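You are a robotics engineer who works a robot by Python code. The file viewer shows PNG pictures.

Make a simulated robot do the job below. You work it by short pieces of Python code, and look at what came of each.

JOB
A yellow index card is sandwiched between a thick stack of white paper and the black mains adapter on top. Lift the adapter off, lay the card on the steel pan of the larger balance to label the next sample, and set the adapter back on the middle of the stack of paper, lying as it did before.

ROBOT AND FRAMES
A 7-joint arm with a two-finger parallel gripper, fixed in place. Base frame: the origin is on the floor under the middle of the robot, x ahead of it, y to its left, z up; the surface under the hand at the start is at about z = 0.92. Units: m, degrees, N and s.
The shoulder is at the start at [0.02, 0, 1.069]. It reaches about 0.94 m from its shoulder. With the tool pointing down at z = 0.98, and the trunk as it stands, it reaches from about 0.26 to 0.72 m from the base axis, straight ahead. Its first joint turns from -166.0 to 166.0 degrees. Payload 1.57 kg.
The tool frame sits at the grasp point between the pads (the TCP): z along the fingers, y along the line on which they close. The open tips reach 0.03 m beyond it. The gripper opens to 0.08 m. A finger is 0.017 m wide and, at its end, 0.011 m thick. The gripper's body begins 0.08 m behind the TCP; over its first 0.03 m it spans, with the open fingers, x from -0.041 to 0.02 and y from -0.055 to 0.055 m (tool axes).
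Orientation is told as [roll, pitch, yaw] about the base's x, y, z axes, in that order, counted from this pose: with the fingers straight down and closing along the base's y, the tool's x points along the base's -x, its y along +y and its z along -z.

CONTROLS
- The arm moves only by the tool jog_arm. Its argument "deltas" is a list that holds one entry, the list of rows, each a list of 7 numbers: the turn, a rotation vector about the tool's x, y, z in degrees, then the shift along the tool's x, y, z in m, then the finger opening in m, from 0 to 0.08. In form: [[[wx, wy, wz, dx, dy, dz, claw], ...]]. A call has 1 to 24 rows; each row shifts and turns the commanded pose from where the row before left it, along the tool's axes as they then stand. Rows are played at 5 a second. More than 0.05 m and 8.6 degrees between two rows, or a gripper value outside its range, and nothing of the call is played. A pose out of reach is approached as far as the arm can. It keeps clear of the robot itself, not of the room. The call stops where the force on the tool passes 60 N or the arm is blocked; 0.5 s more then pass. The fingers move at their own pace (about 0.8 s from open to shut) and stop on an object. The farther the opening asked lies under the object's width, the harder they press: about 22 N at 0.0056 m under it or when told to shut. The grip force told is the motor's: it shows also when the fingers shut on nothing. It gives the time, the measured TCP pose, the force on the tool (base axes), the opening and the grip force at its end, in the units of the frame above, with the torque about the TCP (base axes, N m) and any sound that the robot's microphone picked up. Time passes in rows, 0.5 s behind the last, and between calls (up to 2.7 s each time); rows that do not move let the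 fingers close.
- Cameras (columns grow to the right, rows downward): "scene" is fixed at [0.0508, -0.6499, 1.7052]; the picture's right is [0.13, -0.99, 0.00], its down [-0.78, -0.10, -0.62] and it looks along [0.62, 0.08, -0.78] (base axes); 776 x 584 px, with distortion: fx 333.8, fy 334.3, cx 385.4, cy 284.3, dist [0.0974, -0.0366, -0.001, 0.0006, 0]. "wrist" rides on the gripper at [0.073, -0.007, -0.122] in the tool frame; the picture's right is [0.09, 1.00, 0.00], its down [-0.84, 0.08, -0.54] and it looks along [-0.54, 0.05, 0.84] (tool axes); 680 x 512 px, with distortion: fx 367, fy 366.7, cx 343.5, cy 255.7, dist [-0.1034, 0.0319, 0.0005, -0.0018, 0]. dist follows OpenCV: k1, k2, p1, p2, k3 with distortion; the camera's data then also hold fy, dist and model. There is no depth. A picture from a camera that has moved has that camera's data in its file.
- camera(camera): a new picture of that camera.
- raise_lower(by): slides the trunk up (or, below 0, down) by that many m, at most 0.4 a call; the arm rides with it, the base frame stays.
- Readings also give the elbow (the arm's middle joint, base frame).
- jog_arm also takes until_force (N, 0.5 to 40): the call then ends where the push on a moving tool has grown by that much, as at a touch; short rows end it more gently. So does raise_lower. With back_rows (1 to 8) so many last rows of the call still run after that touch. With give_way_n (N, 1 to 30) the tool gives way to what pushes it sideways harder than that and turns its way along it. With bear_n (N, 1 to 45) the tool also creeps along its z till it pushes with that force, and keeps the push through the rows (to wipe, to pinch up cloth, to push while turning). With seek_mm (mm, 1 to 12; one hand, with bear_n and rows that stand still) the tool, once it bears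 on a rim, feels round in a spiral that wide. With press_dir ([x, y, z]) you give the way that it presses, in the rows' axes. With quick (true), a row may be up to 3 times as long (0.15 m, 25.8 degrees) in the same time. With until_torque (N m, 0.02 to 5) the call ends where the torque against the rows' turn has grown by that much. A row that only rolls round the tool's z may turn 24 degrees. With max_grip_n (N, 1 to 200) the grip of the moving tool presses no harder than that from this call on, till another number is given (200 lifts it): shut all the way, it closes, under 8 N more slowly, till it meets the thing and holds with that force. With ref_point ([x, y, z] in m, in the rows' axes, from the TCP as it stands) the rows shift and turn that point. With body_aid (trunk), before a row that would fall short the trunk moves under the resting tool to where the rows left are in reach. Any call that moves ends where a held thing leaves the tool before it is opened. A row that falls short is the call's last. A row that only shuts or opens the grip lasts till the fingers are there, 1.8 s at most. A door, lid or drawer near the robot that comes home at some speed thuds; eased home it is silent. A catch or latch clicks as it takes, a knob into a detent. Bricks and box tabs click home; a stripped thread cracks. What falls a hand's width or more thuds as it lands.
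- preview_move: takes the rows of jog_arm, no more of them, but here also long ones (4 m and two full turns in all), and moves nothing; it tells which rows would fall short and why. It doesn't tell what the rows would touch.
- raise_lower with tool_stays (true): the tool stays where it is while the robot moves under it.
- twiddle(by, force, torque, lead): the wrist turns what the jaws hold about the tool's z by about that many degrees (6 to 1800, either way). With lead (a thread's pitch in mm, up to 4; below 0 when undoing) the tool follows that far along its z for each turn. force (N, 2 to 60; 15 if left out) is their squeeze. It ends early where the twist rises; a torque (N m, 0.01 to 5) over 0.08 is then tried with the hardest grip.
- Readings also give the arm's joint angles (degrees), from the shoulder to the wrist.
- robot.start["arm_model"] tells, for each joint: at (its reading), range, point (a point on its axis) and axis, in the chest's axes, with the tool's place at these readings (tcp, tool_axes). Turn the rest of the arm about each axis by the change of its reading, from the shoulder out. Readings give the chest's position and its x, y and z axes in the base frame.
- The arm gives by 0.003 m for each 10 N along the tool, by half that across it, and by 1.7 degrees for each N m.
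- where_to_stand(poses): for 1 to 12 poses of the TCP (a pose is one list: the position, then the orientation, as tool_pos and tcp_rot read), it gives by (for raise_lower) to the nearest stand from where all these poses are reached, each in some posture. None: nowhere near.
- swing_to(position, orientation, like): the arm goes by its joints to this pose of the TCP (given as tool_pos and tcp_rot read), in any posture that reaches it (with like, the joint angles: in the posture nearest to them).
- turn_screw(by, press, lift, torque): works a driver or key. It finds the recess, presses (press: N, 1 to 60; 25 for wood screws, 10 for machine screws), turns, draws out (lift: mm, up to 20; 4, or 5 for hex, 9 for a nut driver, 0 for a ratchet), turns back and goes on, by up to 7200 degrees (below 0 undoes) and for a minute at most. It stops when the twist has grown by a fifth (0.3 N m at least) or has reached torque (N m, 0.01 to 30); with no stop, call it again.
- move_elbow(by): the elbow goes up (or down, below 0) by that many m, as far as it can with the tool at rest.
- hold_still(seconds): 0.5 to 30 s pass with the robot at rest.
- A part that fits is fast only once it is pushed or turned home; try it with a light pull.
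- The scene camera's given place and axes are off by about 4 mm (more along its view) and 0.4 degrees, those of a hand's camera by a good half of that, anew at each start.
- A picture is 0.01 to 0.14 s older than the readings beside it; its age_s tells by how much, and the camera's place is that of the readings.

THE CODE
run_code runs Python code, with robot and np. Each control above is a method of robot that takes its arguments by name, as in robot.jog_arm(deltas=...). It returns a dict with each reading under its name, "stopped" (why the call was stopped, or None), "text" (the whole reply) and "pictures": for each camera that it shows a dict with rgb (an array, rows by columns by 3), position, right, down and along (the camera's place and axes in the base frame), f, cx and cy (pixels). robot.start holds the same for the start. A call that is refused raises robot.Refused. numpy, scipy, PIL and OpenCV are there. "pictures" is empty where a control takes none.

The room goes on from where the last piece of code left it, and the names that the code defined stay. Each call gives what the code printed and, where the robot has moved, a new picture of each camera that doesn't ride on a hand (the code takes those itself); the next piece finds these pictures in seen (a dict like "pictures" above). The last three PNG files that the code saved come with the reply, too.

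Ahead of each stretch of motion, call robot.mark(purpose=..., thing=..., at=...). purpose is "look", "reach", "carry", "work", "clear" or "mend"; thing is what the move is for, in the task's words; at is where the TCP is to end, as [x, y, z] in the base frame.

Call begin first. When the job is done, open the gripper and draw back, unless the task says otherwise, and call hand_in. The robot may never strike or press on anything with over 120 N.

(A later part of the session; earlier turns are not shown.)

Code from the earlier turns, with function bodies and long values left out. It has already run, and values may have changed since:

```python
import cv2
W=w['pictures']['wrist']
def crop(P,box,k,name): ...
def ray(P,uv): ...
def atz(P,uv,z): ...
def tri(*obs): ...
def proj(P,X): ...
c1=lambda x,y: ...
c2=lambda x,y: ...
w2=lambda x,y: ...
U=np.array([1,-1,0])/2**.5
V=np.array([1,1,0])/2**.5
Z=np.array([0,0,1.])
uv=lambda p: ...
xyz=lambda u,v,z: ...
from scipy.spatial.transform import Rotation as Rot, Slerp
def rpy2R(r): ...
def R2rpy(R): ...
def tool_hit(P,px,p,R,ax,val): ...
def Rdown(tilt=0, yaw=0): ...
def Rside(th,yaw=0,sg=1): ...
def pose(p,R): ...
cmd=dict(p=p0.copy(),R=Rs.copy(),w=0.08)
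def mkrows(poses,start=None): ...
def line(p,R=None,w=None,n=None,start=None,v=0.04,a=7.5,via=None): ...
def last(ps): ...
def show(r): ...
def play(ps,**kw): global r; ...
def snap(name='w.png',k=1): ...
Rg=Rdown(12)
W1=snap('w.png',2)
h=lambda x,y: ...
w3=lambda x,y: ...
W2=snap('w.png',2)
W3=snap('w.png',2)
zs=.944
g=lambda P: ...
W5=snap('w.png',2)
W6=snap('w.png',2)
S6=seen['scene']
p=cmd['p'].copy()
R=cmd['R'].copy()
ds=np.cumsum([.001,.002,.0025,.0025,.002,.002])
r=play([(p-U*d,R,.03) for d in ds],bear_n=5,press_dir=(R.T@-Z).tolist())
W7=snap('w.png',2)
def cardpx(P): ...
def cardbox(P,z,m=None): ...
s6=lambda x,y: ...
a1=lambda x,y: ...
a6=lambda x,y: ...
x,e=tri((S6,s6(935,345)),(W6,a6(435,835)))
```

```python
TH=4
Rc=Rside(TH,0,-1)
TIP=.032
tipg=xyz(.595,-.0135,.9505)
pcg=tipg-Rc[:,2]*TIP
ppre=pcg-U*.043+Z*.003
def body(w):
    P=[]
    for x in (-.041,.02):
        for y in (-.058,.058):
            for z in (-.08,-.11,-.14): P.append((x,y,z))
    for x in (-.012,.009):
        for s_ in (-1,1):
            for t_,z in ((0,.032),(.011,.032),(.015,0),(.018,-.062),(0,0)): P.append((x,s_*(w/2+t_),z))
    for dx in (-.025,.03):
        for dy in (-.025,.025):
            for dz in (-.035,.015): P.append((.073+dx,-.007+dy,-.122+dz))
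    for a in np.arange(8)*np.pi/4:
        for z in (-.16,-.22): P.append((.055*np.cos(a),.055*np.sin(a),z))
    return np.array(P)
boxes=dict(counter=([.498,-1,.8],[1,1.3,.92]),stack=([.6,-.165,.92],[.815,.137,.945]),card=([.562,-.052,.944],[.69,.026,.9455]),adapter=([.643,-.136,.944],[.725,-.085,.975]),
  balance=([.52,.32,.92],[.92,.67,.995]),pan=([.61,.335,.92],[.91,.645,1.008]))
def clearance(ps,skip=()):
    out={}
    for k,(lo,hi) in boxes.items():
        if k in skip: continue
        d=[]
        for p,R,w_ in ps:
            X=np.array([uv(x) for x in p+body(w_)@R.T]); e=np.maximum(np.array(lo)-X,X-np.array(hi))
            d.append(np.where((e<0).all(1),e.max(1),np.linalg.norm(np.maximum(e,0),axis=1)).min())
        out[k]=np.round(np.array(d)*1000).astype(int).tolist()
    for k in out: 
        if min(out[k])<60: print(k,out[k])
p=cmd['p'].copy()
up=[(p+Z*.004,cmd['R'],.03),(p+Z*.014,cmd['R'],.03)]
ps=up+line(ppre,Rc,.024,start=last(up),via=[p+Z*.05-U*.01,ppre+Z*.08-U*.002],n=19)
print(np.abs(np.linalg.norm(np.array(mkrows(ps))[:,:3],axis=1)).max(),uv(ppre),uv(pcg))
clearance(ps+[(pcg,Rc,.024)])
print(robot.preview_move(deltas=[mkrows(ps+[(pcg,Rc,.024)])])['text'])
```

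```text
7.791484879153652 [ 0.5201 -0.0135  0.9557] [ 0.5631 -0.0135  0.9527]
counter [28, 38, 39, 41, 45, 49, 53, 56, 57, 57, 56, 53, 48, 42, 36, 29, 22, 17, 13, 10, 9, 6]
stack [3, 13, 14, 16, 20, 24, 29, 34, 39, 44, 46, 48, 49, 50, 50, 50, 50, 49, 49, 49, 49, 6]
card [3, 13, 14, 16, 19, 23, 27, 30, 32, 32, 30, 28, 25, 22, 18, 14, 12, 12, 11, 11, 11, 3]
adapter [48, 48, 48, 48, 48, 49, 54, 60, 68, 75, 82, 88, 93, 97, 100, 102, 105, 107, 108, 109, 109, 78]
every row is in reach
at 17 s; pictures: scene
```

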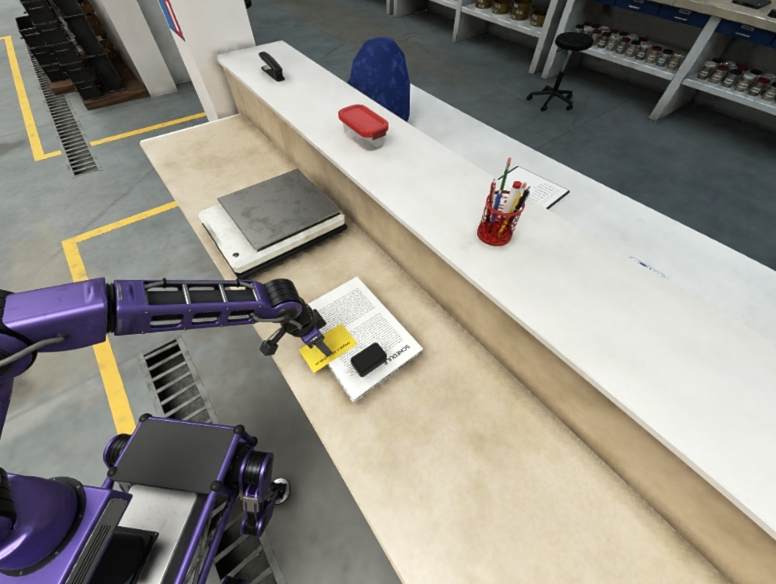

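```python
def Rprw(pitch,roll,yaw=0):
    # pitch below level; roll 0 = closing along V, roll 90 = closing upright (camera on the -V side)
    return Rot.from_euler('z',yaw,degrees=True).as_matrix()@Rdown(90-pitch)@Rot.from_euler('z',RS*roll,degrees=True).as_matrix()
for RS in (1,-1):
    if np.allclose(Rprw(TH,90),Rc): break
assert np.allclose(Rprw(TH,90),Rc)
def ease(n):
    tt=(np.arange(n)+.5)/n; vel=np.minimum(1,np.minimum(tt,1-tt)/.25); s=np.cumsum(vel)/vel.sum(); s[-1]=1; return s
cmd['R']=Rg
up=[(p+Z*.004,Rg,.03),(p+Z*.014,Rg,.03)]
ppre=pcg-U*.043+Z*.005
L=line(ppre,Rc,.024,start=last(up),via=[p+Z*.05-U*.01,ppre+Z*.08-U*.002],n=20)
ps=up+[(a[0],Rprw(78+(TH-78)*s_,90*s_),a[2]) for a,s_ in zip(L,ease(20))]
clearance(ps)
t=robot.preview_move(deltas=[mkrows(ps)])['text'];print(t)
if t.startswith('every'):
    robot.mark(purpose='reach',thing='yellow index card',at=pcg.tolist())
    play(ps)
    W8=snap('w.png',2)
```

```text
counter [28, 38, 39, 42, 45, 50, 54, 58, 60, 60, 59, 57, 53, 47, 41, 34, 28, 22, 18, 14, 12, 11]
stack [3, 13, 14, 17, 20, 25, 30, 36, 41, 45, 49, 52, 54, 55, 55, 54, 53, 51, 50, 49, 49, 49]
card [3, 13, 14, 16, 20, 24, 29, 32, 34, 35, 34, 32, 29, 25, 22, 19, 16, 14, 12, 11, 11, 11]
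adapter [48, 48, 48, 49, 49, 51, 55, 61, 66, 71, 77, 83, 88, 93, 97, 100, 103, 105, 107, 108, 109, 109]
every row is in reach
t 22.1 uvz [ 0.5197 -0.0139  0.9554] rot [-85.9, 0.0, 44.9] F(uvz) [-0.1414  0.5657 -0.6   ] M [-0.02, 0.02, -0.02] w 0.0256 g 0.1 stop None
  q [57.9, 40.2, 7.7, 142.1, -6.5, -87.3, -95.2] chest [0.0002, 0.0009, 1.0686] {"joints allow a turn about the tool's z of": [360.0, -190.0]}
at 22 s; pictures: scene, w.png
```

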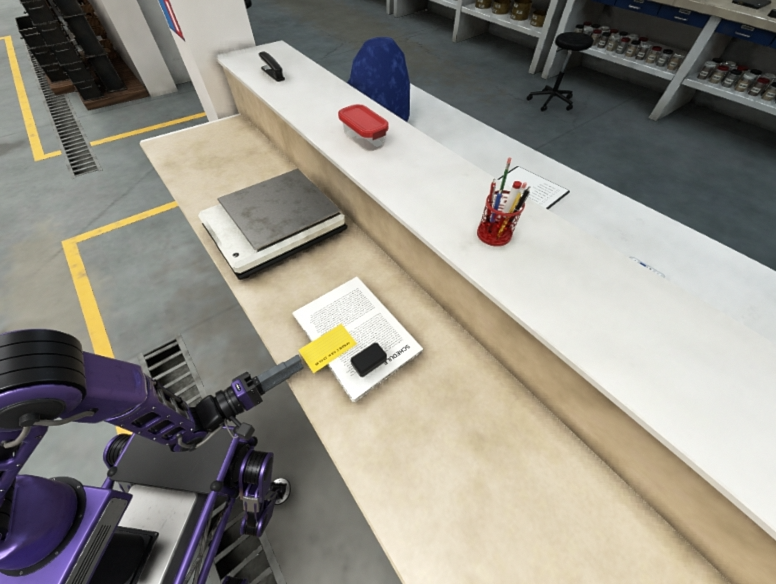

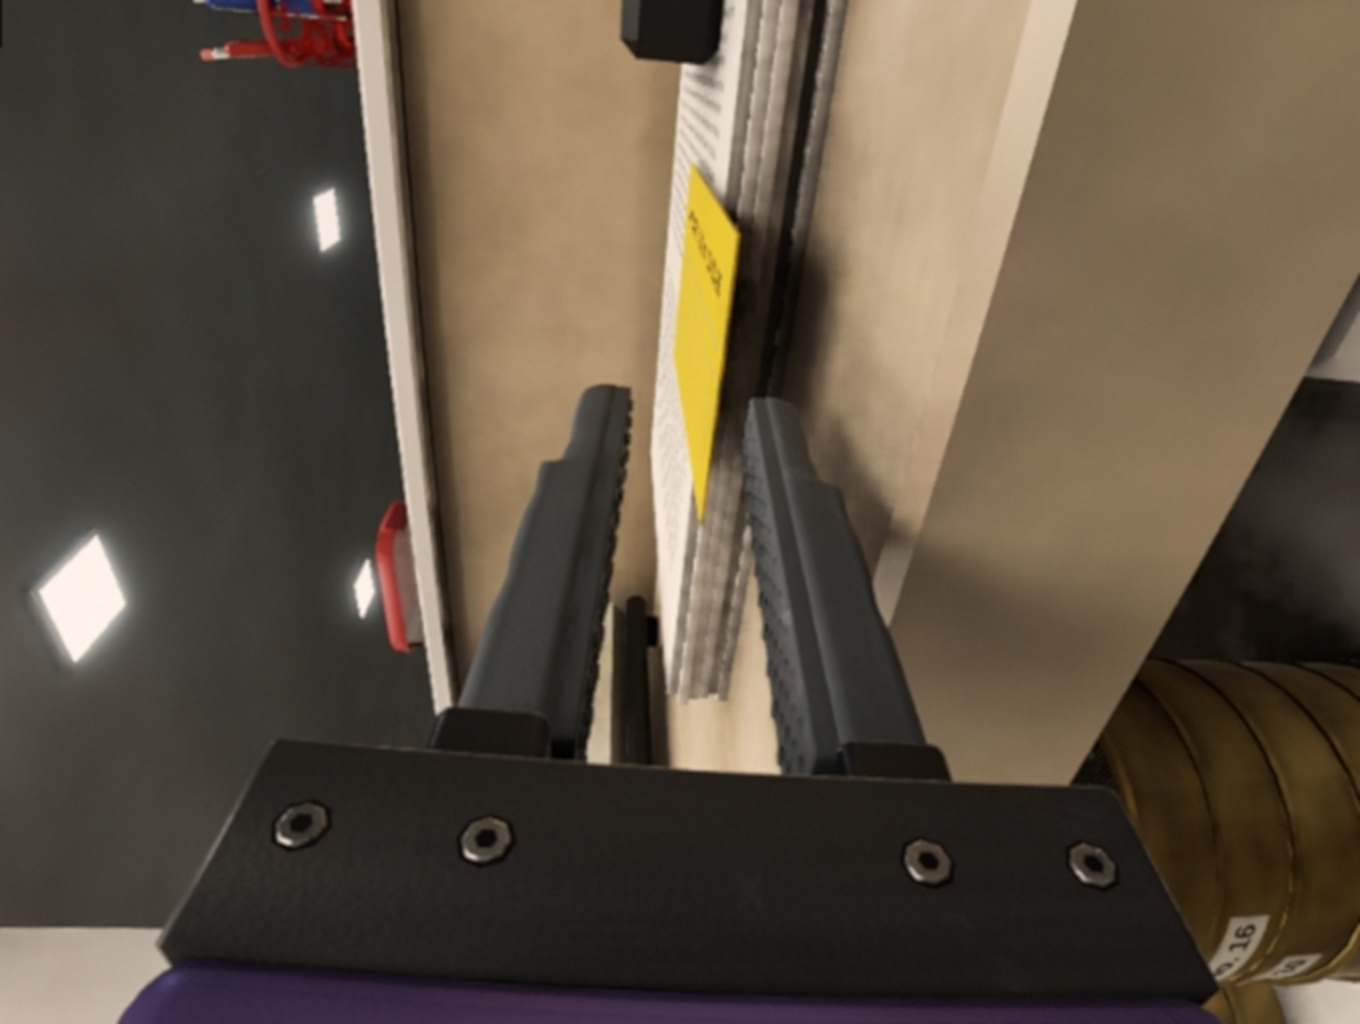

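```python
def atu(P,px,u,ax=U):
    o,d=ray(P,px); return uv(o+d*(u-o@ax)/(d@ax))
print('card near',[atu(W8,h(*a),.5625) for a in [(740,234),(701,523)]])
print('card far',[atu(W8,h(*a),.6895) for a in [(692,162),(674,350)]])
print('stack top',[atu(W8,h(*a),.601) for a in [(750,10),(735,180),(670,690)]])
print('stack bot',[atu(W8,h(*a),.600) for a in [(845,10),(815,200),(724,697)]])
print('edge',[uv(atz(W8,h(*a),.92)) for a in [(1076,2),(990,300),(900,590),(1032,2)]])
print('tips',[atu(W8,h(*a),-.0139-.006,V) for a in [(630,388),(750,398),(790,402),(838,490),(945,752)]])
print('ad top',[atu(W8,h(*a),.65) for a in [(622,20)]])
print('shelf',[atu(W8,h(*a),.93) for a in [(385,100),(360,100)]])
crop(W8,(280,140,480,400),4,'c1.png')
```

```text
card near [array([ 0.5625, -0.0511,  0.9474]), array([0.5625, 0.025 , 0.9482])]
card far [array([ 0.6895, -0.0501,  0.948 ]), array([0.6895, 0.0235, 0.9485])]
stack top [array([ 0.601 , -0.0959,  0.9453]), array([ 0.601 , -0.057 ,  0.9442]), array([0.601 , 0.1301, 0.9462])]
stack bot [array([ 0.6   , -0.0984,  0.9227]), array([ 0.6   , -0.0541,  0.9225]), array([0.6   , 0.1327, 0.9245])]
edge [array([ 0.4985, -0.0957,  0.92  ]), array([ 0.4987, -0.0581,  0.92  ]), array([ 0.499 , -0.0041,  0.92  ]), array([ 0.5101, -0.0962,  0.92  ])]
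tips [array([ 0.5469, -0.0199,  0.9698]), array([ 0.5452, -0.0199,  0.9435]), array([ 0.5443, -0.0199,  0.9347]), array([ 0.5072, -0.0199,  0.9331]), array([ 0.4497, -0.0199,  0.9346])]
ad top [array([ 0.65  , -0.0925,  0.9757])]
shelf [array([ 0.93  , -0.0459,  1.1263]), array([ 0.93  , -0.045 ,  1.1422])]
at 22 s; pictures: c1.png
```

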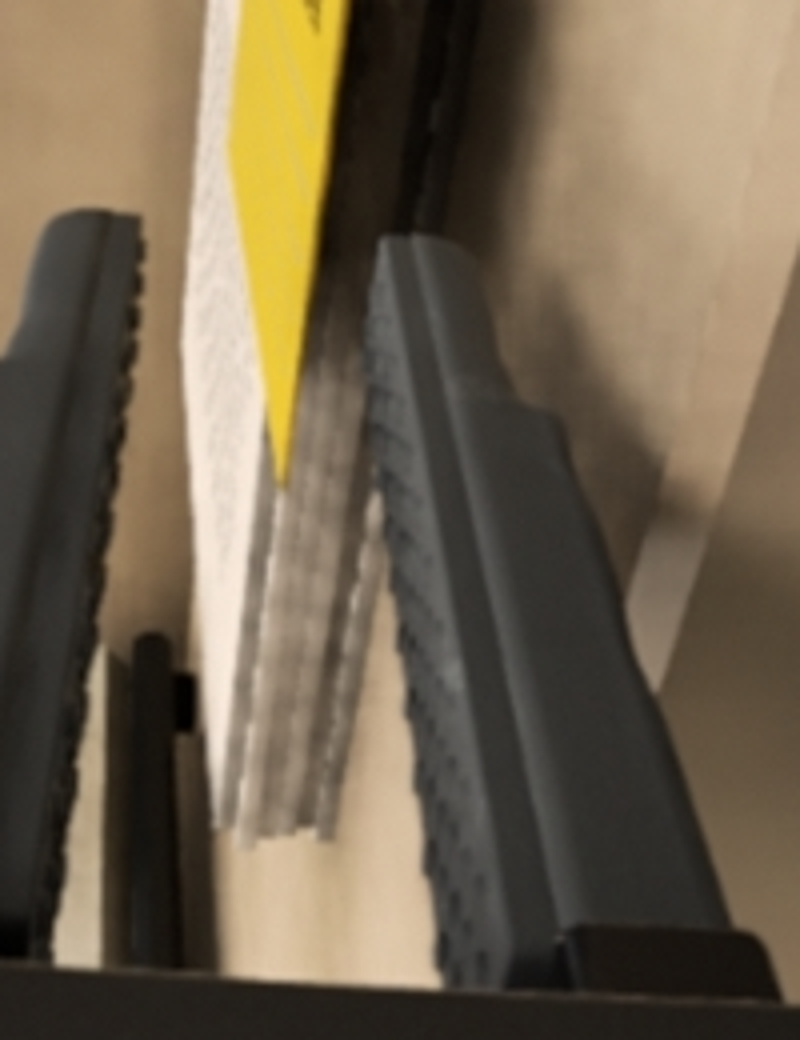

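```python
cmd['p']=np.array(r['tool_pos'])
pcg=xyz(.564,-.0135,.953)
robot.mark(purpose='reach',thing='yellow index card',at=pcg.tolist())
r=play(line(pcg,Rc,.024,via=[xyz(.53,-.0137,.953)],n=7),until_force=5)
W9=snap('w9.png',1)
if not r['stopped']:
    r=play([(pcg+Z*.001,Rc,.012),(pcg+Z*.002,Rc,.0),(pcg+Z*.002,Rc,.0),(pcg+Z*.002,Rc,.0)])
W10=snap('w.png',2)
```

```text
t 24.4 uvz [ 0.5641 -0.0127  0.9527] rot [-85.8, 0.0, 44.9] F(uvz) [-0.7071  0.      0.4   ] M [-0.02, -0.02, -0.06] w 0.0256 g 0.1 stop None
  q [56.8, 41.7, 7.6, 134.5, -5.7, -81.3, -94.6] chest [0.0001, 0.0009, 1.0686] {"joints allow a turn about the tool's z of": [360.0, -190.0]}
t 25.3 uvz [ 0.5635 -0.0118  0.9556] rot [-85.8, 0.0, 44.9] F(uvz) [-0.3536 -0.0707  0.4   ] M [0.0, -0.02, 0.0] w 0.0014 g 22.6 stop None
  q [56.8, 41.4, 7.6, 134.6, -5.6, -81.1, -94.5] chest [0.0001, 0.0009, 1.0686] {'mean force': [0.11, 0.17, -0.15], "joints allow a turn about the tool's z of": [360.0, -190.0]}
at 25 s; pictures: scene, w9.png, w.png
```

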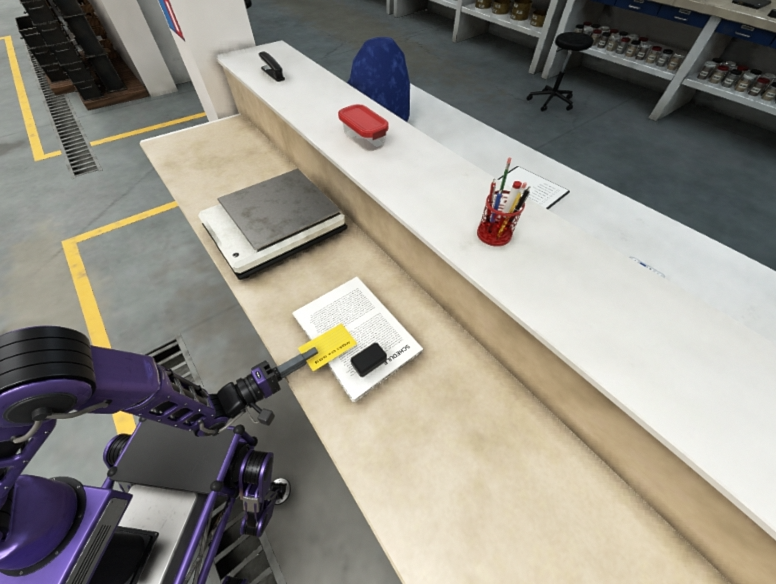

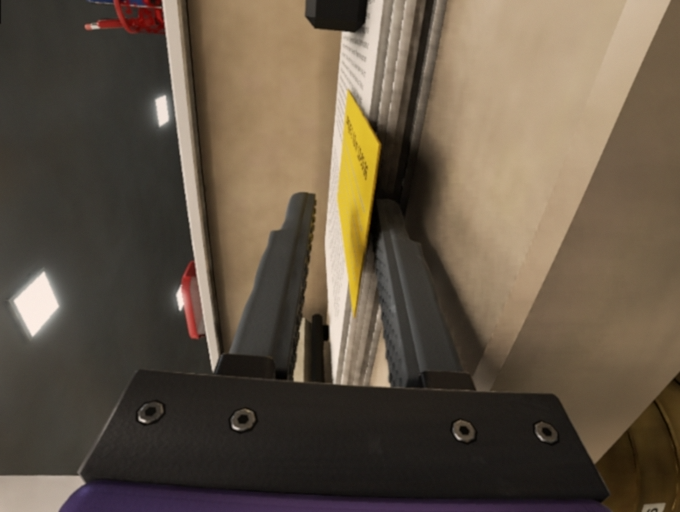

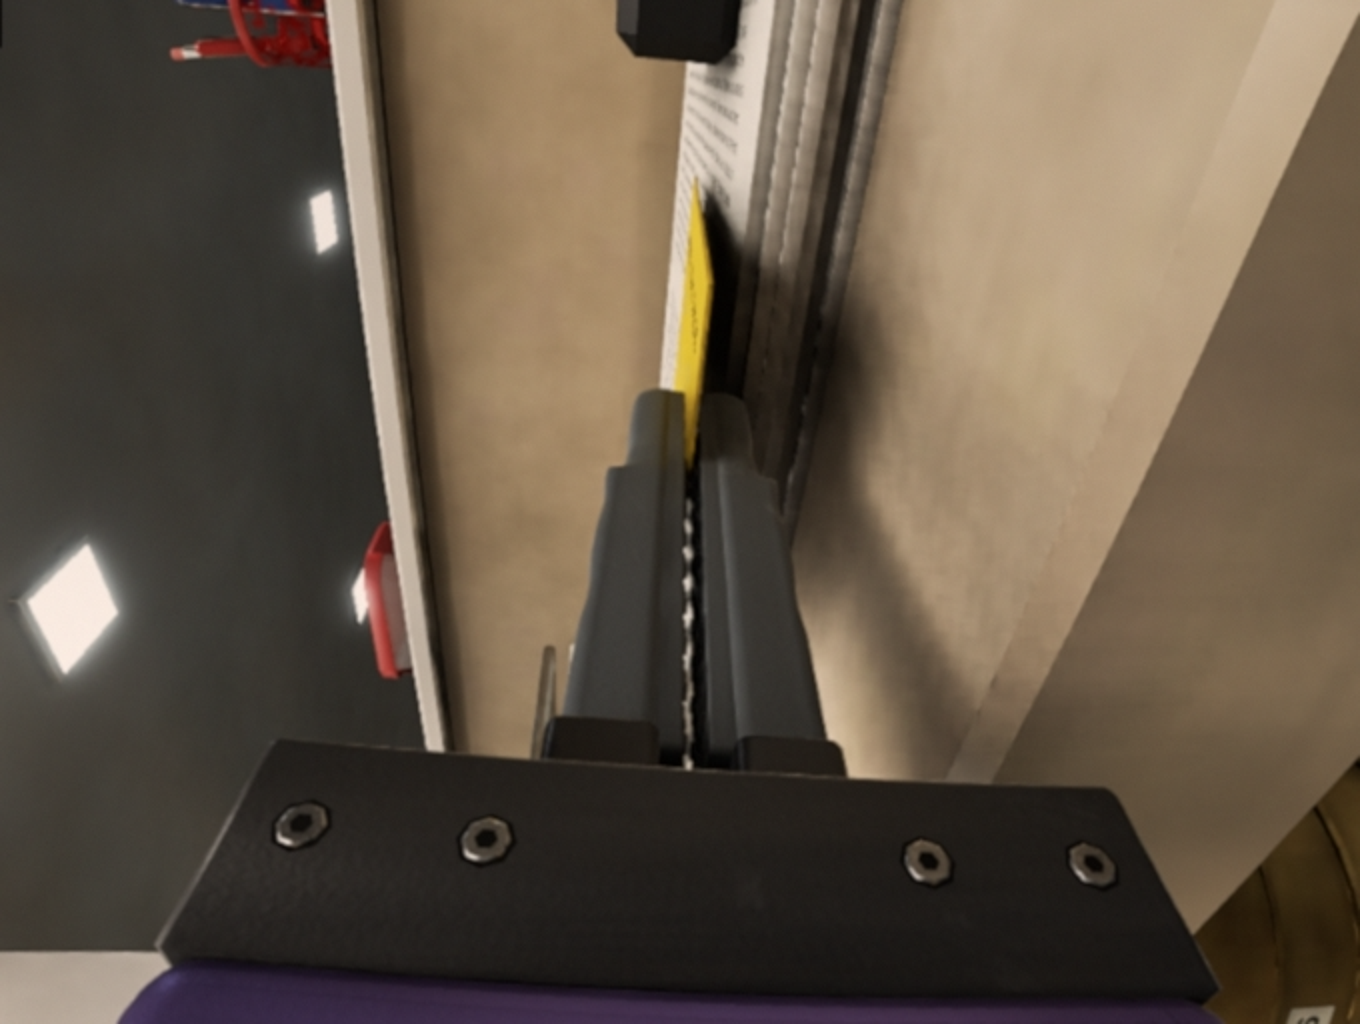

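```python
print('pan corner',uv(tri((S6,s6(935,342)),(W10,h(546,648)))[0]), atu(W10,h(546,648),.895))
zp=1.006
print(np.array([uv(atz(S6,s6(*a),zp)) for a in [(193,262),(676,80),(935,342),(433,573)]]))
YW=25
dh=Rot.from_euler('z',YW,degrees=True).apply(U)
cc=xyz(.745,.475,zp)
far=cc+dh*.0635
Rp=Rprw(22,90,YW)
pl=far-Rp[:,2]*.1255
p=cmd['p'].copy()
ps=line(pl+Z*.03,Rp,0.,via=[p+Z*.15,xyz(.56,.22,1.12)],n=22)
clearance(ps)
print([np.round(uv(a[0]+a[1][:,2]*.1255-a[1][:,0]*.038),3).tolist() for a in ps[::2]])
t=robot.preview_move(deltas=[mkrows(ps)])['text'];print(t)
if t.startswith('every'):
    robot.mark(purpose='carry',thing='yellow index card',at=pl.tolist())
    play(ps)
    W11=snap('w.png',2)
```

```text
pan corner [0.8895 0.3348 1.0148] [0.895  0.3461 1.0173]
[[0.6117 0.6314 1.006 ]
 [0.9028 0.6333 1.006 ]
 [0.8968 0.3395 1.006 ]
 [0.6141 0.339  1.006 ]]
counter [18, 18, 22, 38, 61, 85, 103, 117, 126, 133, 138, 142, 144, 146, 146, 145, 144, 143, 141, 140, 139, 139]
stack [5, 10, 24, 44, 67, 90, 107, 118, 126, 133, 145, 152, 161, 173, 181, 189, 202, 214, 225, 233, 238, 240]
card [-1, 7, 22, 43, 66, 90, 110, 123, 139, 158, 175, 185, 199, 216, 236, 257, 276, 293, 306, 316, 322, 323]
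pan [331, 332, 332, 326, 311, 287, 260, 231, 201, 171, 143, 116, 93, 76, 70, 67, 63, 57, 54, 52, 51, 51]
[[0.689, 0.025, 0.949], [0.688, 0.03, 0.972], [0.687, 0.056, 1.012], [0.688, 0.116, 1.048], [0.694, 0.185, 1.064], [0.704, 0.257, 1.069], [0.718, 0.328, 1.067], [0.735, 0.397, 1.06], [0.757, 0.464, 1.05], [0.775, 0.511, 1.041], [0.785, 0.533, 1.037]]
every row is in reach
t 30.2 uvz [0.6975 0.4541 1.083 ] rot [-68.0, -0.2, 70.1] F(uvz) [-0.2121 -0.0707  0.3   ] M [0.02, 0.0, 0.01] w 0.0014 g 22.0 stop None
  q [9.9, 44.9, 0.5, 73.0, 60.0, -11.2, -145.8] chest [0.0001, 0.0009, 1.0685] {"joints allow a turn about the tool's z of": [360.0, -250.0]}
at 30 s; pictures: scene, w.png
```

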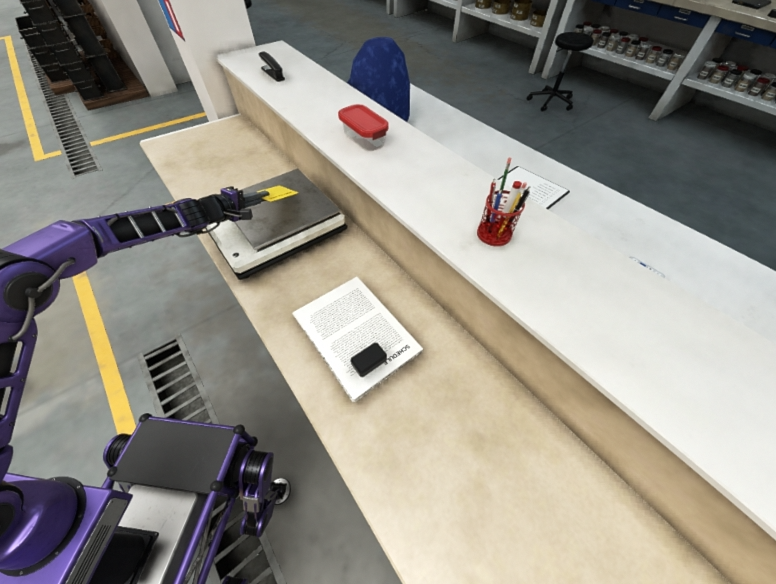

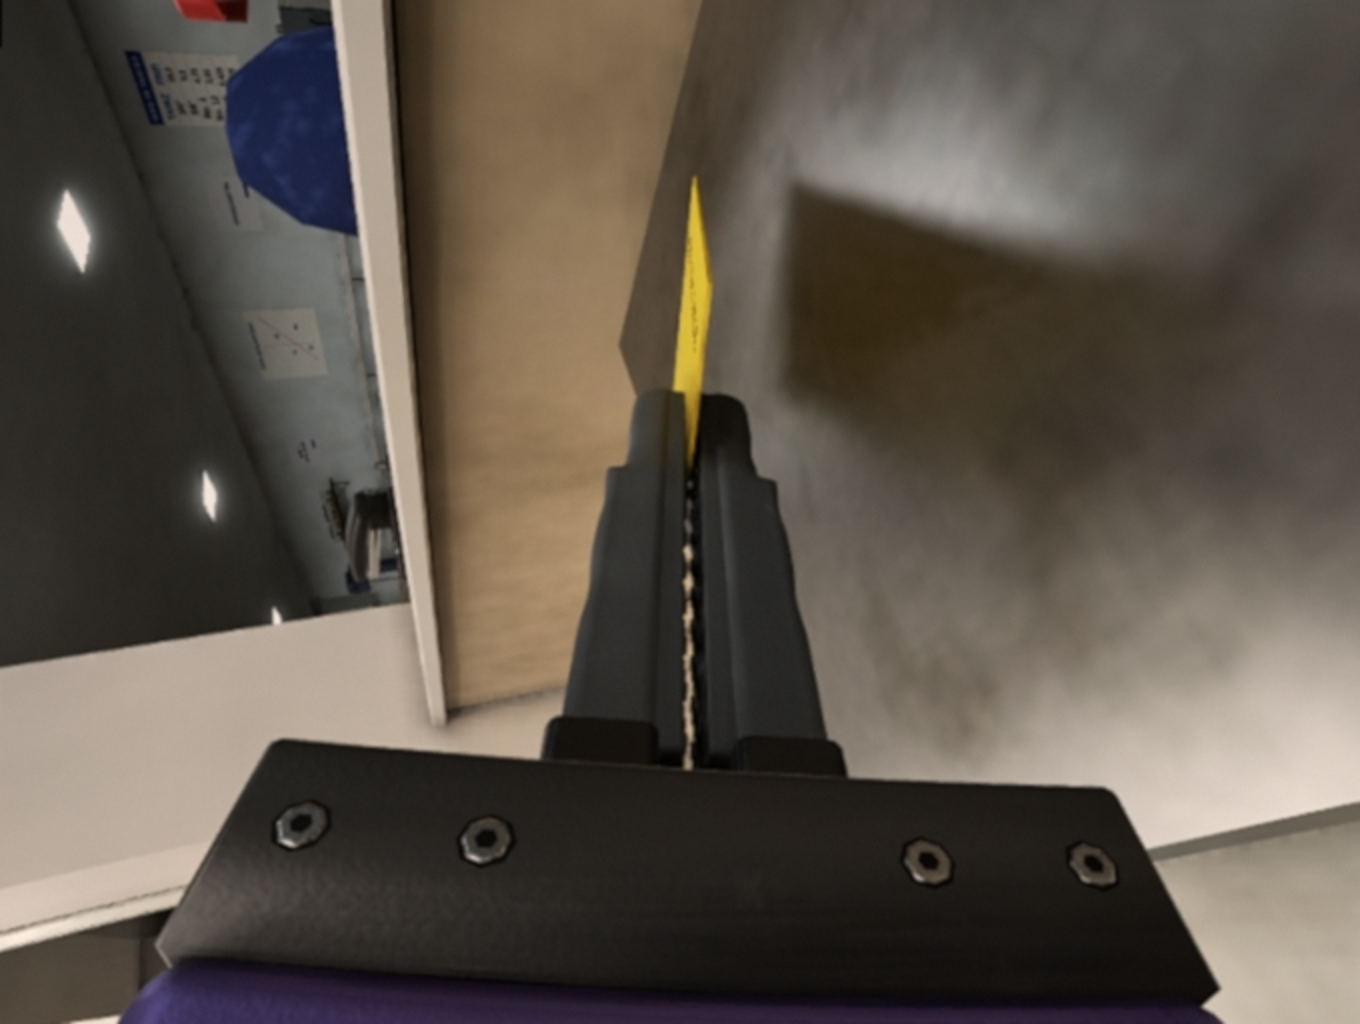

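```python
pm=np.array(r['tool_pos']);Rm=rpy2R(r['tcp_rot'])
cf=pm+Rm@np.array([.039,0,.1255]);print(uv(cf),proj(W11,cf)*2)
d_=cf-W11['position'];d_[2]=0;d_/=np.linalg.norm(d_)
A=atu(W11,h(695,177),cf@d_,d_);B=atu(W11,h(793,183),cf@d_,d_);print(A,B,'gap',(A[2]-B[2])/2)
x,e=tri((S6,s6(676,80)),(W11,h(618,346)));print(uv(x),e)
am=robot.start['arm_model']
def fk(q):
    T=np.eye(4);J=[]
    for i in range(7):
        a=np.array(am['axis'][i],float);a/=np.linalg.norm(a);c=np.array(am['point'][i])
        J.append((T[:3,:3]@a,T[:3,:3]@c+T[:3,3]))
        M=np.eye(4);M[:3,:3]=Rot.from_rotvec(a*np.radians(q[i]-am['at'][i])).as_matrix();M[:3,3]=c-M[:3,:3]@c;T=T@M
    p=T[:3,:3]@am['tcp']+T[:3,3];R=T[:3,:3]@np.array(am['tool_axes']).T
    return p+np.array(r['chest position']),R,np.array([np.r_[np.cross(a,p-c),a] for a,c in J]).T
print(fk(r['joint angles'])[0]-pm)
def sim(ps):
    q=np.array(r['joint angles'],float);out=[]
    for p_,R_,_ in ps:
        for k in range(60):
            p,R,J=fk(q);e=np.r_[p_-p,Rot.from_matrix(R_@R.T).as_rotvec()]
            q=q+np.degrees(J.T@np.linalg.solve(J@J.T+1e-5*np.eye(6),e))*.15
        out.append(q.round(0))
    return np.array(out)
def release(yw,zp,far):
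    dh=Rot.from_euler('z',yw,degrees=True).apply(U);out=[]
    # lower fingertip (inner edge): distance back from the card's far edge, height over the pan, pitch, opening
    K=[(.087,.035,22,.004),(.088,.032,24,.010),(.090,.027,28,.018),(.093,.021,33,.026),(.097,.016,38,.032),(.102,.013,42,.036),(.109,.012,44,.038),(.118,.012,44,.038),(.128,.012,44,.038),(.140,.013,44,.038)]
    for b,hh,t,w_ in K:
        R=Rprw(t,90,yw);tip=far-dh*b;tip[2]=zp+hh
        out.append((tip-R@np.array([0,w_/2,TIP]),R,w_))
    return out
for yw in (25,32,35):
    d2=Rot.from_euler('z',yw,degrees=True).apply(U);f2=cc+d2*.0635;R2=Rprw(22,90,yw)
    ps=line(f2-R2[:,2]*.1255+Z*.005,R2,0.,n=4)+release(yw,zp,f2)
    print(yw,robot.preview_move(deltas=[mkrows(ps)])['text']);print(sim(ps))
```

```text
[0.8193 0.4683 1.0359] [[699.6489 174.953 ]]
[0.819  0.4687 1.0376] [0.8187 0.4692 1.0022] gap 0.01768754733038347
[0.8984 0.6247 1.0138] [0.001868970127954894, 0.0018689701279546147]
[-0.0006  0.0012 -0.001 ]
25 every row is in reach
[[  10.   45.    1.   73.   59.  -12. -145.]
 [  12.   46.    3.   74.   56.  -13. -144.]
 [  13.   46.    5.   74.   54.  -14. -142.]
 [  13.   47.    6.   74.   52.  -15. -141.]
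 [  13.   47.    6.   74.   52.  -15. -141.]
 [  10.   47.   -0.   73.   61.  -11. -146.]
 [ -10.   52.  -37.   69.   79.    9. -141.]
 [ -14.   57.  -49.   65.   70.   21. -123.]
 [ -14.   60.  -55.   59.   65.   30. -114.]
 [ -13.   62.  -57.   55.   62.   36. -109.]
 [ -12.   62.  -58.   54.   61.   39. -108.]
 [ -14.   60.  -57.   58.   61.   38. -110.]
 [ -16.   58.  -57.   62.   62.   37. -111.]
 [ -17.   56.  -57.   66.   62.   35. -114.]]
32 every row is in reach
[[  12.   45.    4.   73.   55.  -11. -144.]
 [  18.   46.   11.   74.   47.  -12. -141.]
 [  22.   47.   17.   75.   40.  -12. -139.]
 [  25.   48.   20.   75.   37.  -12. -139.]
 [  25.   48.   20.   75.   36.  -13. -139.]
 [  21.   47.   14.   74.   41.   -9. -140.]
 [  11.   47.   -3.   70.   50.    1. -138.]
 [   2.   49.  -20.   66.   50.   13. -128.]
 [  -1.   52.  -28.   60.   47.   23. -119.]
 [  -2.   54.  -32.   56.   44.   30. -114.]
 [  -2.   54.  -33.   55.   43.   33. -113.]
 [  -3.   52.  -33.   59.   44.   31. -114.]
 [  -3.   50.  -32.   63.   44.   30. -116.]
 [  -4.   47.  -31.   67.   44.   28. -117.]]
35 every row is in reach
[[  13.   45.    5.   74.   54.  -11. -143.]
 [  20.   46.   14.   74.   43.  -11. -140.]
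 [  26.   48.   22.   75.   35.  -11. -139.]
 [  29.   49.   26.   75.   31.  -11. -139.]
 [  29.   49.   26.   75.   31.  -11. -139.]
 [  26.   48.   20.   73.   35.   -7. -140.]
 [  17.   47.    6.   70.   42.    2. -137.]
 [   9.   48.  -10.   66.   43.   12. -129.]
 [   5.   50.  -19.   60.   40.   22. -121.]
 [   3.   52.  -23.   56.   38.   29. -116.]
 [   3.   52.  -24.   55.   37.   32. -114.]
 [   3.   50.  -23.   59.   37.   30. -116.]
 [   2.   48.  -22.   63.   37.   29. -117.]
 [   2.   46.  -22.   67.   38.   27. -118.]]
at 30 s; pictures: scene
```

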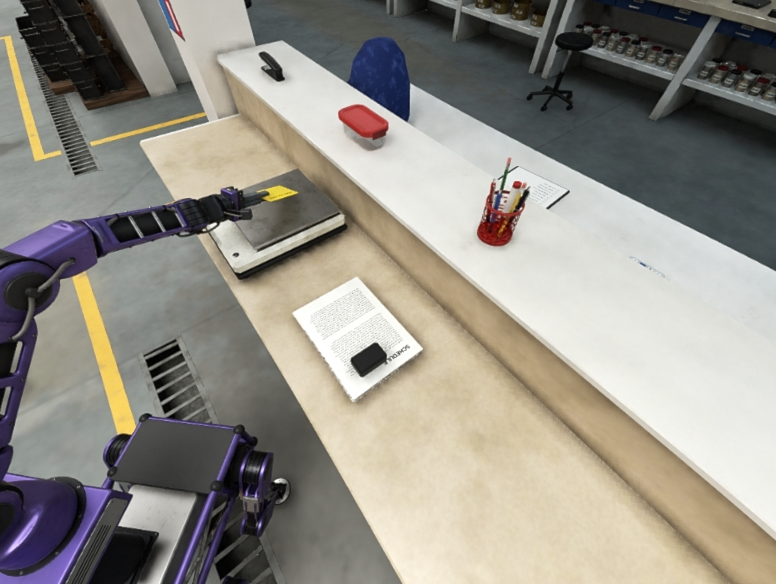

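```python
YW=32;zp=1.016
dh=Rot.from_euler('z',YW,degrees=True).apply(U)
cc=xyz(.745,.475,zp);far=cc+dh*.0635;Rp=Rprw(22,90,YW);pl=far-Rp[:,2]*.1255
robot.mark(purpose='carry',thing='yellow index card',at=pl.tolist())
r=play(line(pl+Z*.002,Rp,0.,n=6),until_force=3)
W12=snap('w.png',2)
crop(g(W12),(300,60,460,220),6,'c1.png')
```

```text
t 31.9 uvz [0.7007 0.4482 1.0638] rot [-68.0, 0.0, 77.2] F(uvz) [ 0.1414  0.5657 -0.4   ] M [0.02, 0.02, 0.02] w 0.0014 g 21.5 stop None
  q [23.8, 47.2, 18.7, 74.5, 37.2, -11.4, -138.6] chest [0.0001, 0.0009, 1.0685] {"joints allow a turn about the tool's z of": [360.0, -240.0]}
at 32 s; pictures: scene, w.png, c1.png
```

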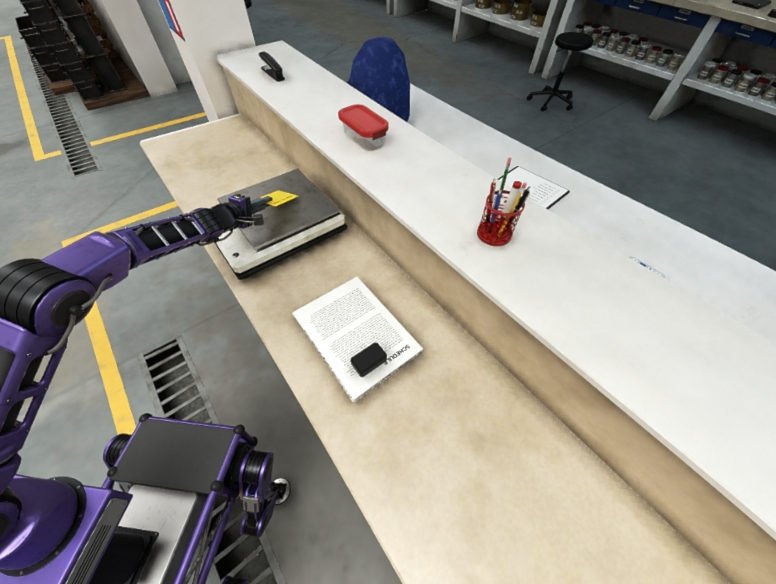

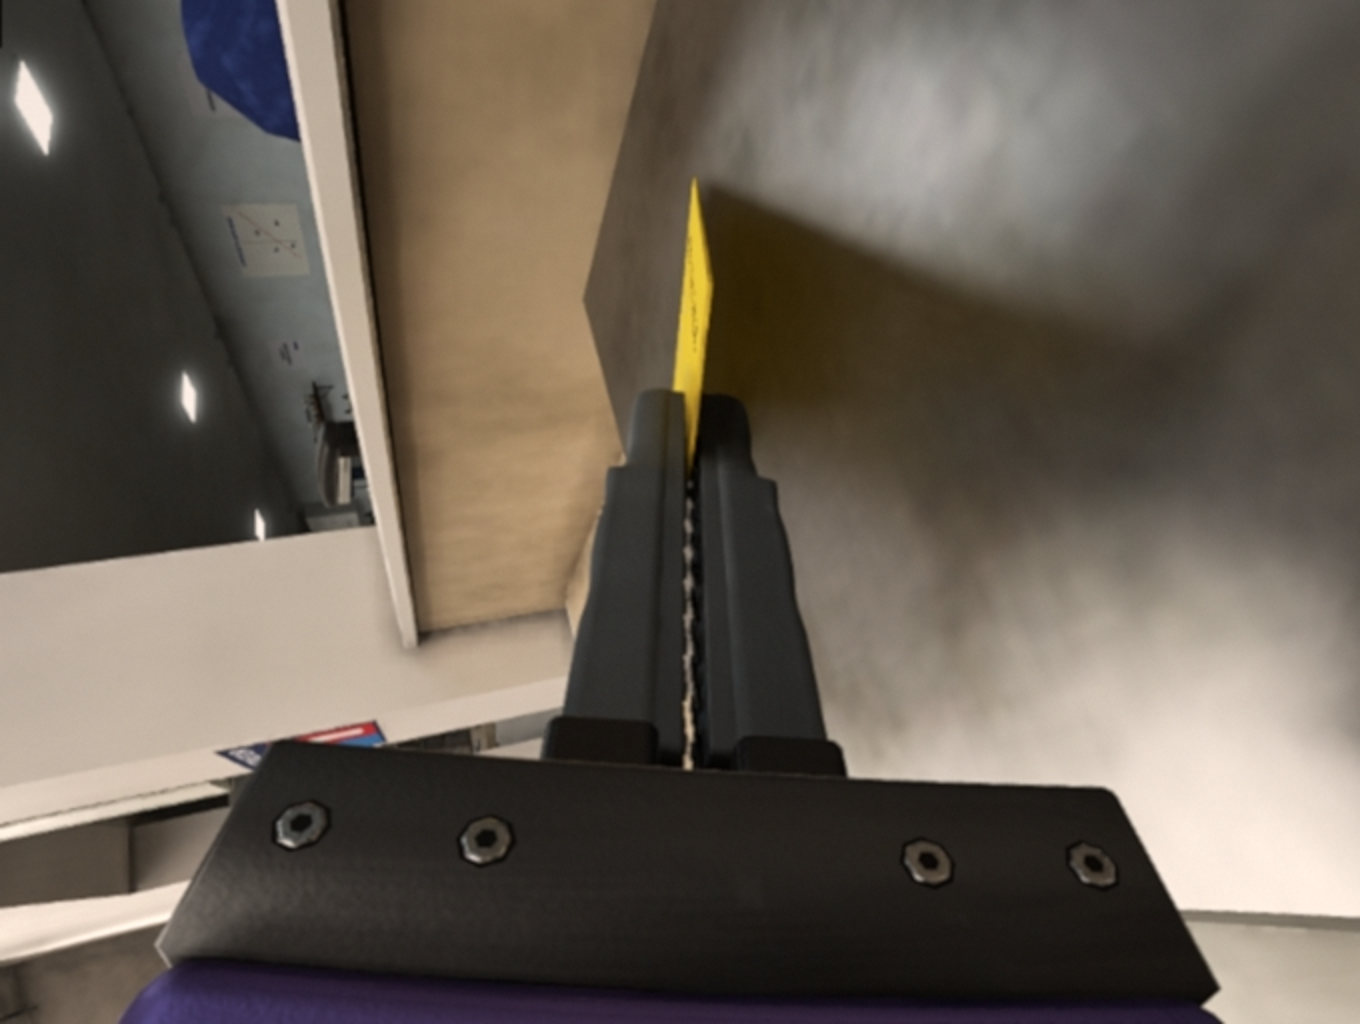

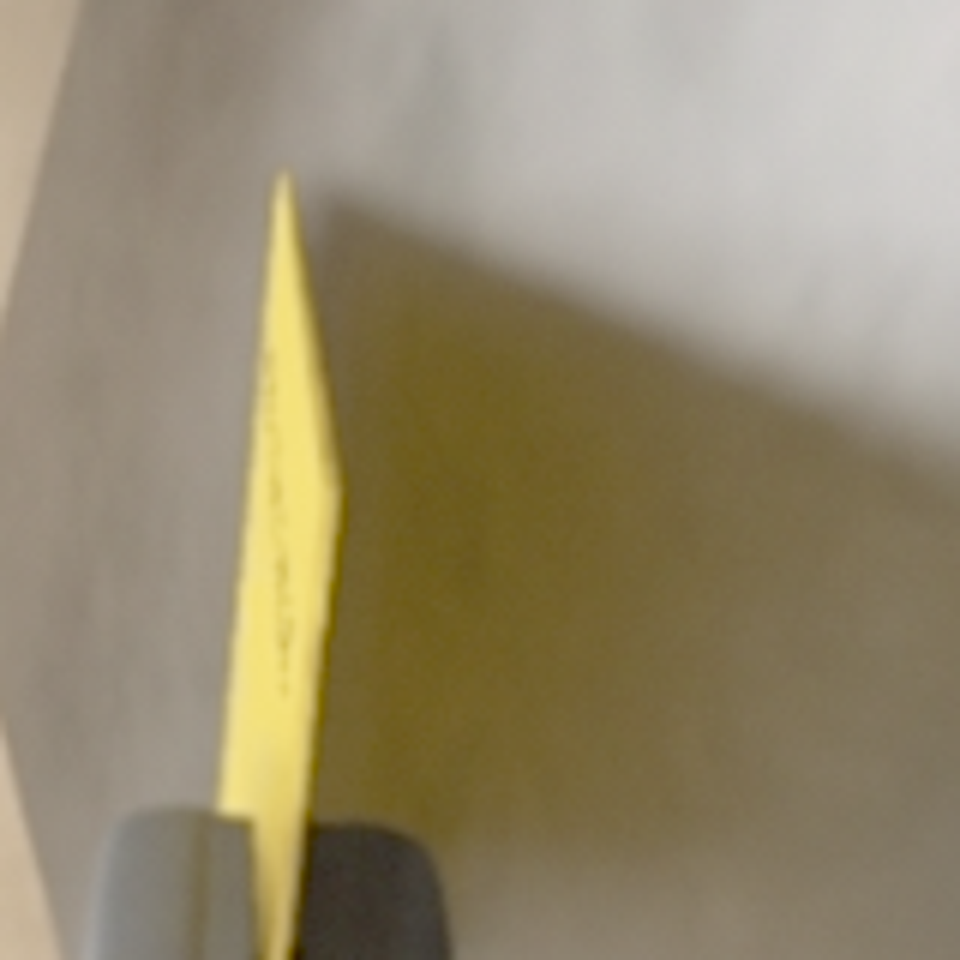

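```python
K=[(.087,.0355,22,.006),(.087,.034,22,.012),(.0875,.033,22.5,.016),(.088,.031,24,.020),(.089,.029,26,.023),(.090,.027,28,.026),(.0915,.024,30.5,.028),(.093,.021,33,.030),(.095,.0185,35.5,.032),(.097,.016,38,.034),(.1,.014,41,.036),(.104,.0125,43,.036),(.109,.012,44,.036),(.115,.012,44,.036),(.121,.012,44,.036),(.128,.012,44,.036),(.137,.013,44,.036),(.146,.018,44,.036)]
ps=[]
for b,hh,t,w_ in K:
    R=Rprw(t,90,YW);tip=far-dh*b;tip[2]=zp+hh
    ps.append((tip-R@np.array([0,w_/2,TIP]),R,w_))
print(Rp[:,1])
boxes['pan']=([.61,.33,.92],[.9,.63,1.016]);clearance(ps)
t=robot.preview_move(deltas=[mkrows(ps)])['text'];print(t)
if t.startswith('every') and Rp[2,1]<0:
    robot.mark(purpose='clear',thing='yellow index card',at=ps[-1][0].tolist())
    play(ps)
    W13=snap('w.png',2)
    S13=robot.camera(camera='scene')['pictures']['scene'];crop(S13,(185,155,365,295),6,'c1.png')
```

```text
[-0.365   0.0843 -0.9272]
balance [46, 45, 44, 42, 40, 38, 36, 33, 31, 28, 27, 25, 25, 25, 25, 25, 26, 31]
pan [25, 24, 23, 21, 19, 17, 15, 12, 10, 7, 6, 4, 4, 4, 4, 4, 5, 10]
every row is in reach
t 36.0 uvz [0.6659 0.4274 1.069 ] rot [-46.0, -0.1, 77.1] F(uvz) [0.2828 0.5657 0.3   ] M [0.01, 0.01, -0.02] w 0.0371 g 0.0 stop None
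  q [-6.5, 46.5, -35.0, 68.0, 47.3, 29.6, -119.0] chest [0.0001, 0.0009, 1.0689] {"joints allow a turn about the tool's z of": [300.0, -120.0]}
at 36 s; pictures: scene, w.png, c1.png
```

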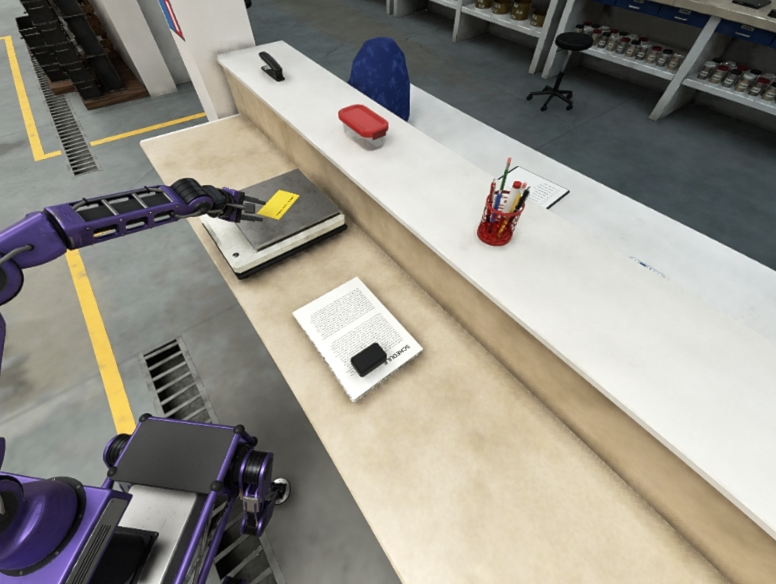

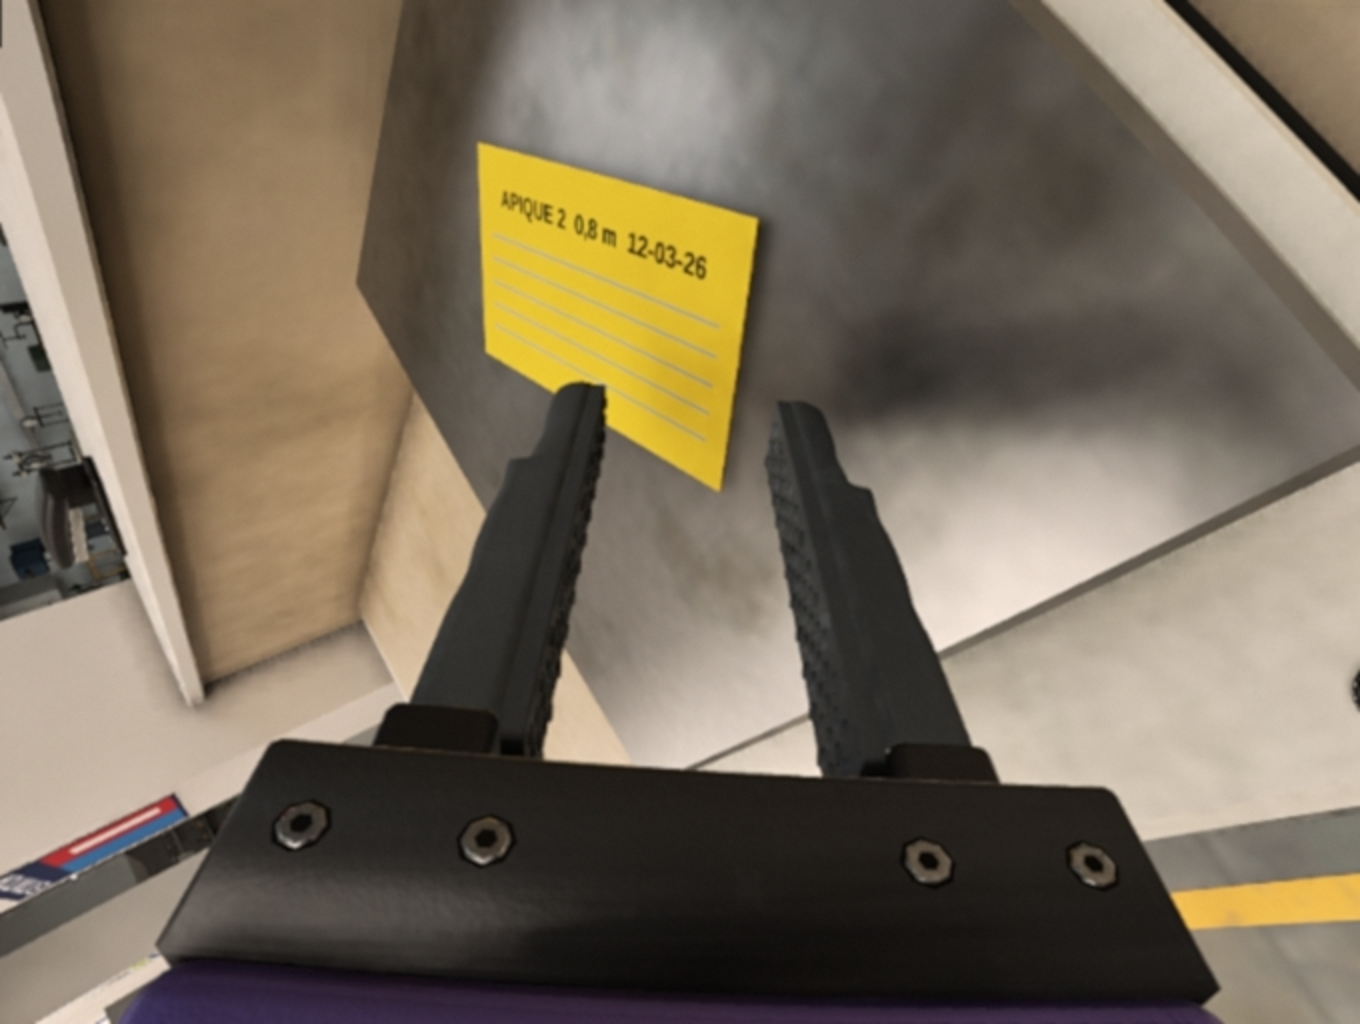

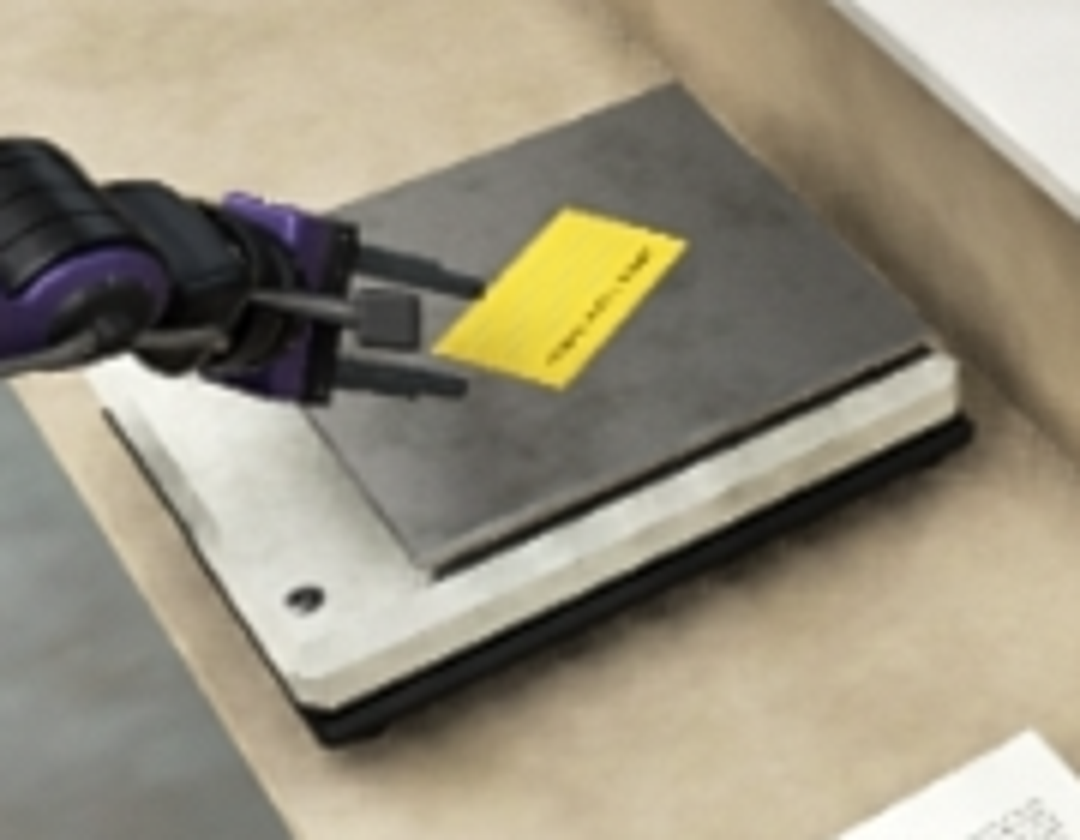

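```python
pg2=xyz(.680,-.1095,.980);pre=pg2-Rg[:,2]*.06
p=cmd['p'].copy()
ps=line(pre,Rg,.07,via=[p+Z*.08-dh*.05,xyz(.60,.1,1.14),pre-Rg[:,2]*.08],n=21)
clearance(ps);print(sim(ps)[::4])
t=robot.preview_move(deltas=[mkrows(ps)])['text'];print(t)
if t.startswith('every'):
    robot.mark(purpose='reach',thing='black mains adapter',at=pg2.tolist())
    play(ps)
    W14=snap('w.png',2)
```

```text
adapter [406, 405, 399, 387, 369, 349, 331, 315, 296, 271, 233, 197, 163, 133, 108, 90, 76, 60, 45, 35, 32]
balance [34, 42, 52, 63, 72, 78, 89, 103, 125, 151, 179, 209, 240, 271, 302, 333, 358, 374, 381, 382, 382]
pan [13, 21, 31, 42, 51, 58, 71, 91, 118, 147, 178, 210, 242, 275, 307, 339, 365, 381, 389, 390, 390]
[[  -7.   46.  -36.   68.   47.   30. -118.]
 [ -14.   39.  -47.   78.   44.   34. -101.]
 [ -15.   34.  -61.   87.   42.   42.  -80.]
 [  -2.   37.  -66.   84.   45.   56.  -64.]
 [  21.   49.  -64.   69.   51.   72.  -46.]
 [  29.   56.  -62.   61.   54.   76.  -36.]]
every row is in reach
t 40.6 uvz [ 0.668  -0.1091  1.0393] rot [0.0, -11.9, -45.1] F(uvz) [0.2121 0.7778 0.    ] M [0.01, -0.03, 0.01] w 0.0678 g 0.1 stop None
  q [28.9, 55.5, -61.5, 61.2, 53.3, 76.1, -35.4] chest [0.0001, 0.001, 1.0684] {"joints allow a turn about the tool's z of": [210.0, -150.0]}
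at 41 s; pictures: scene, w.png
```

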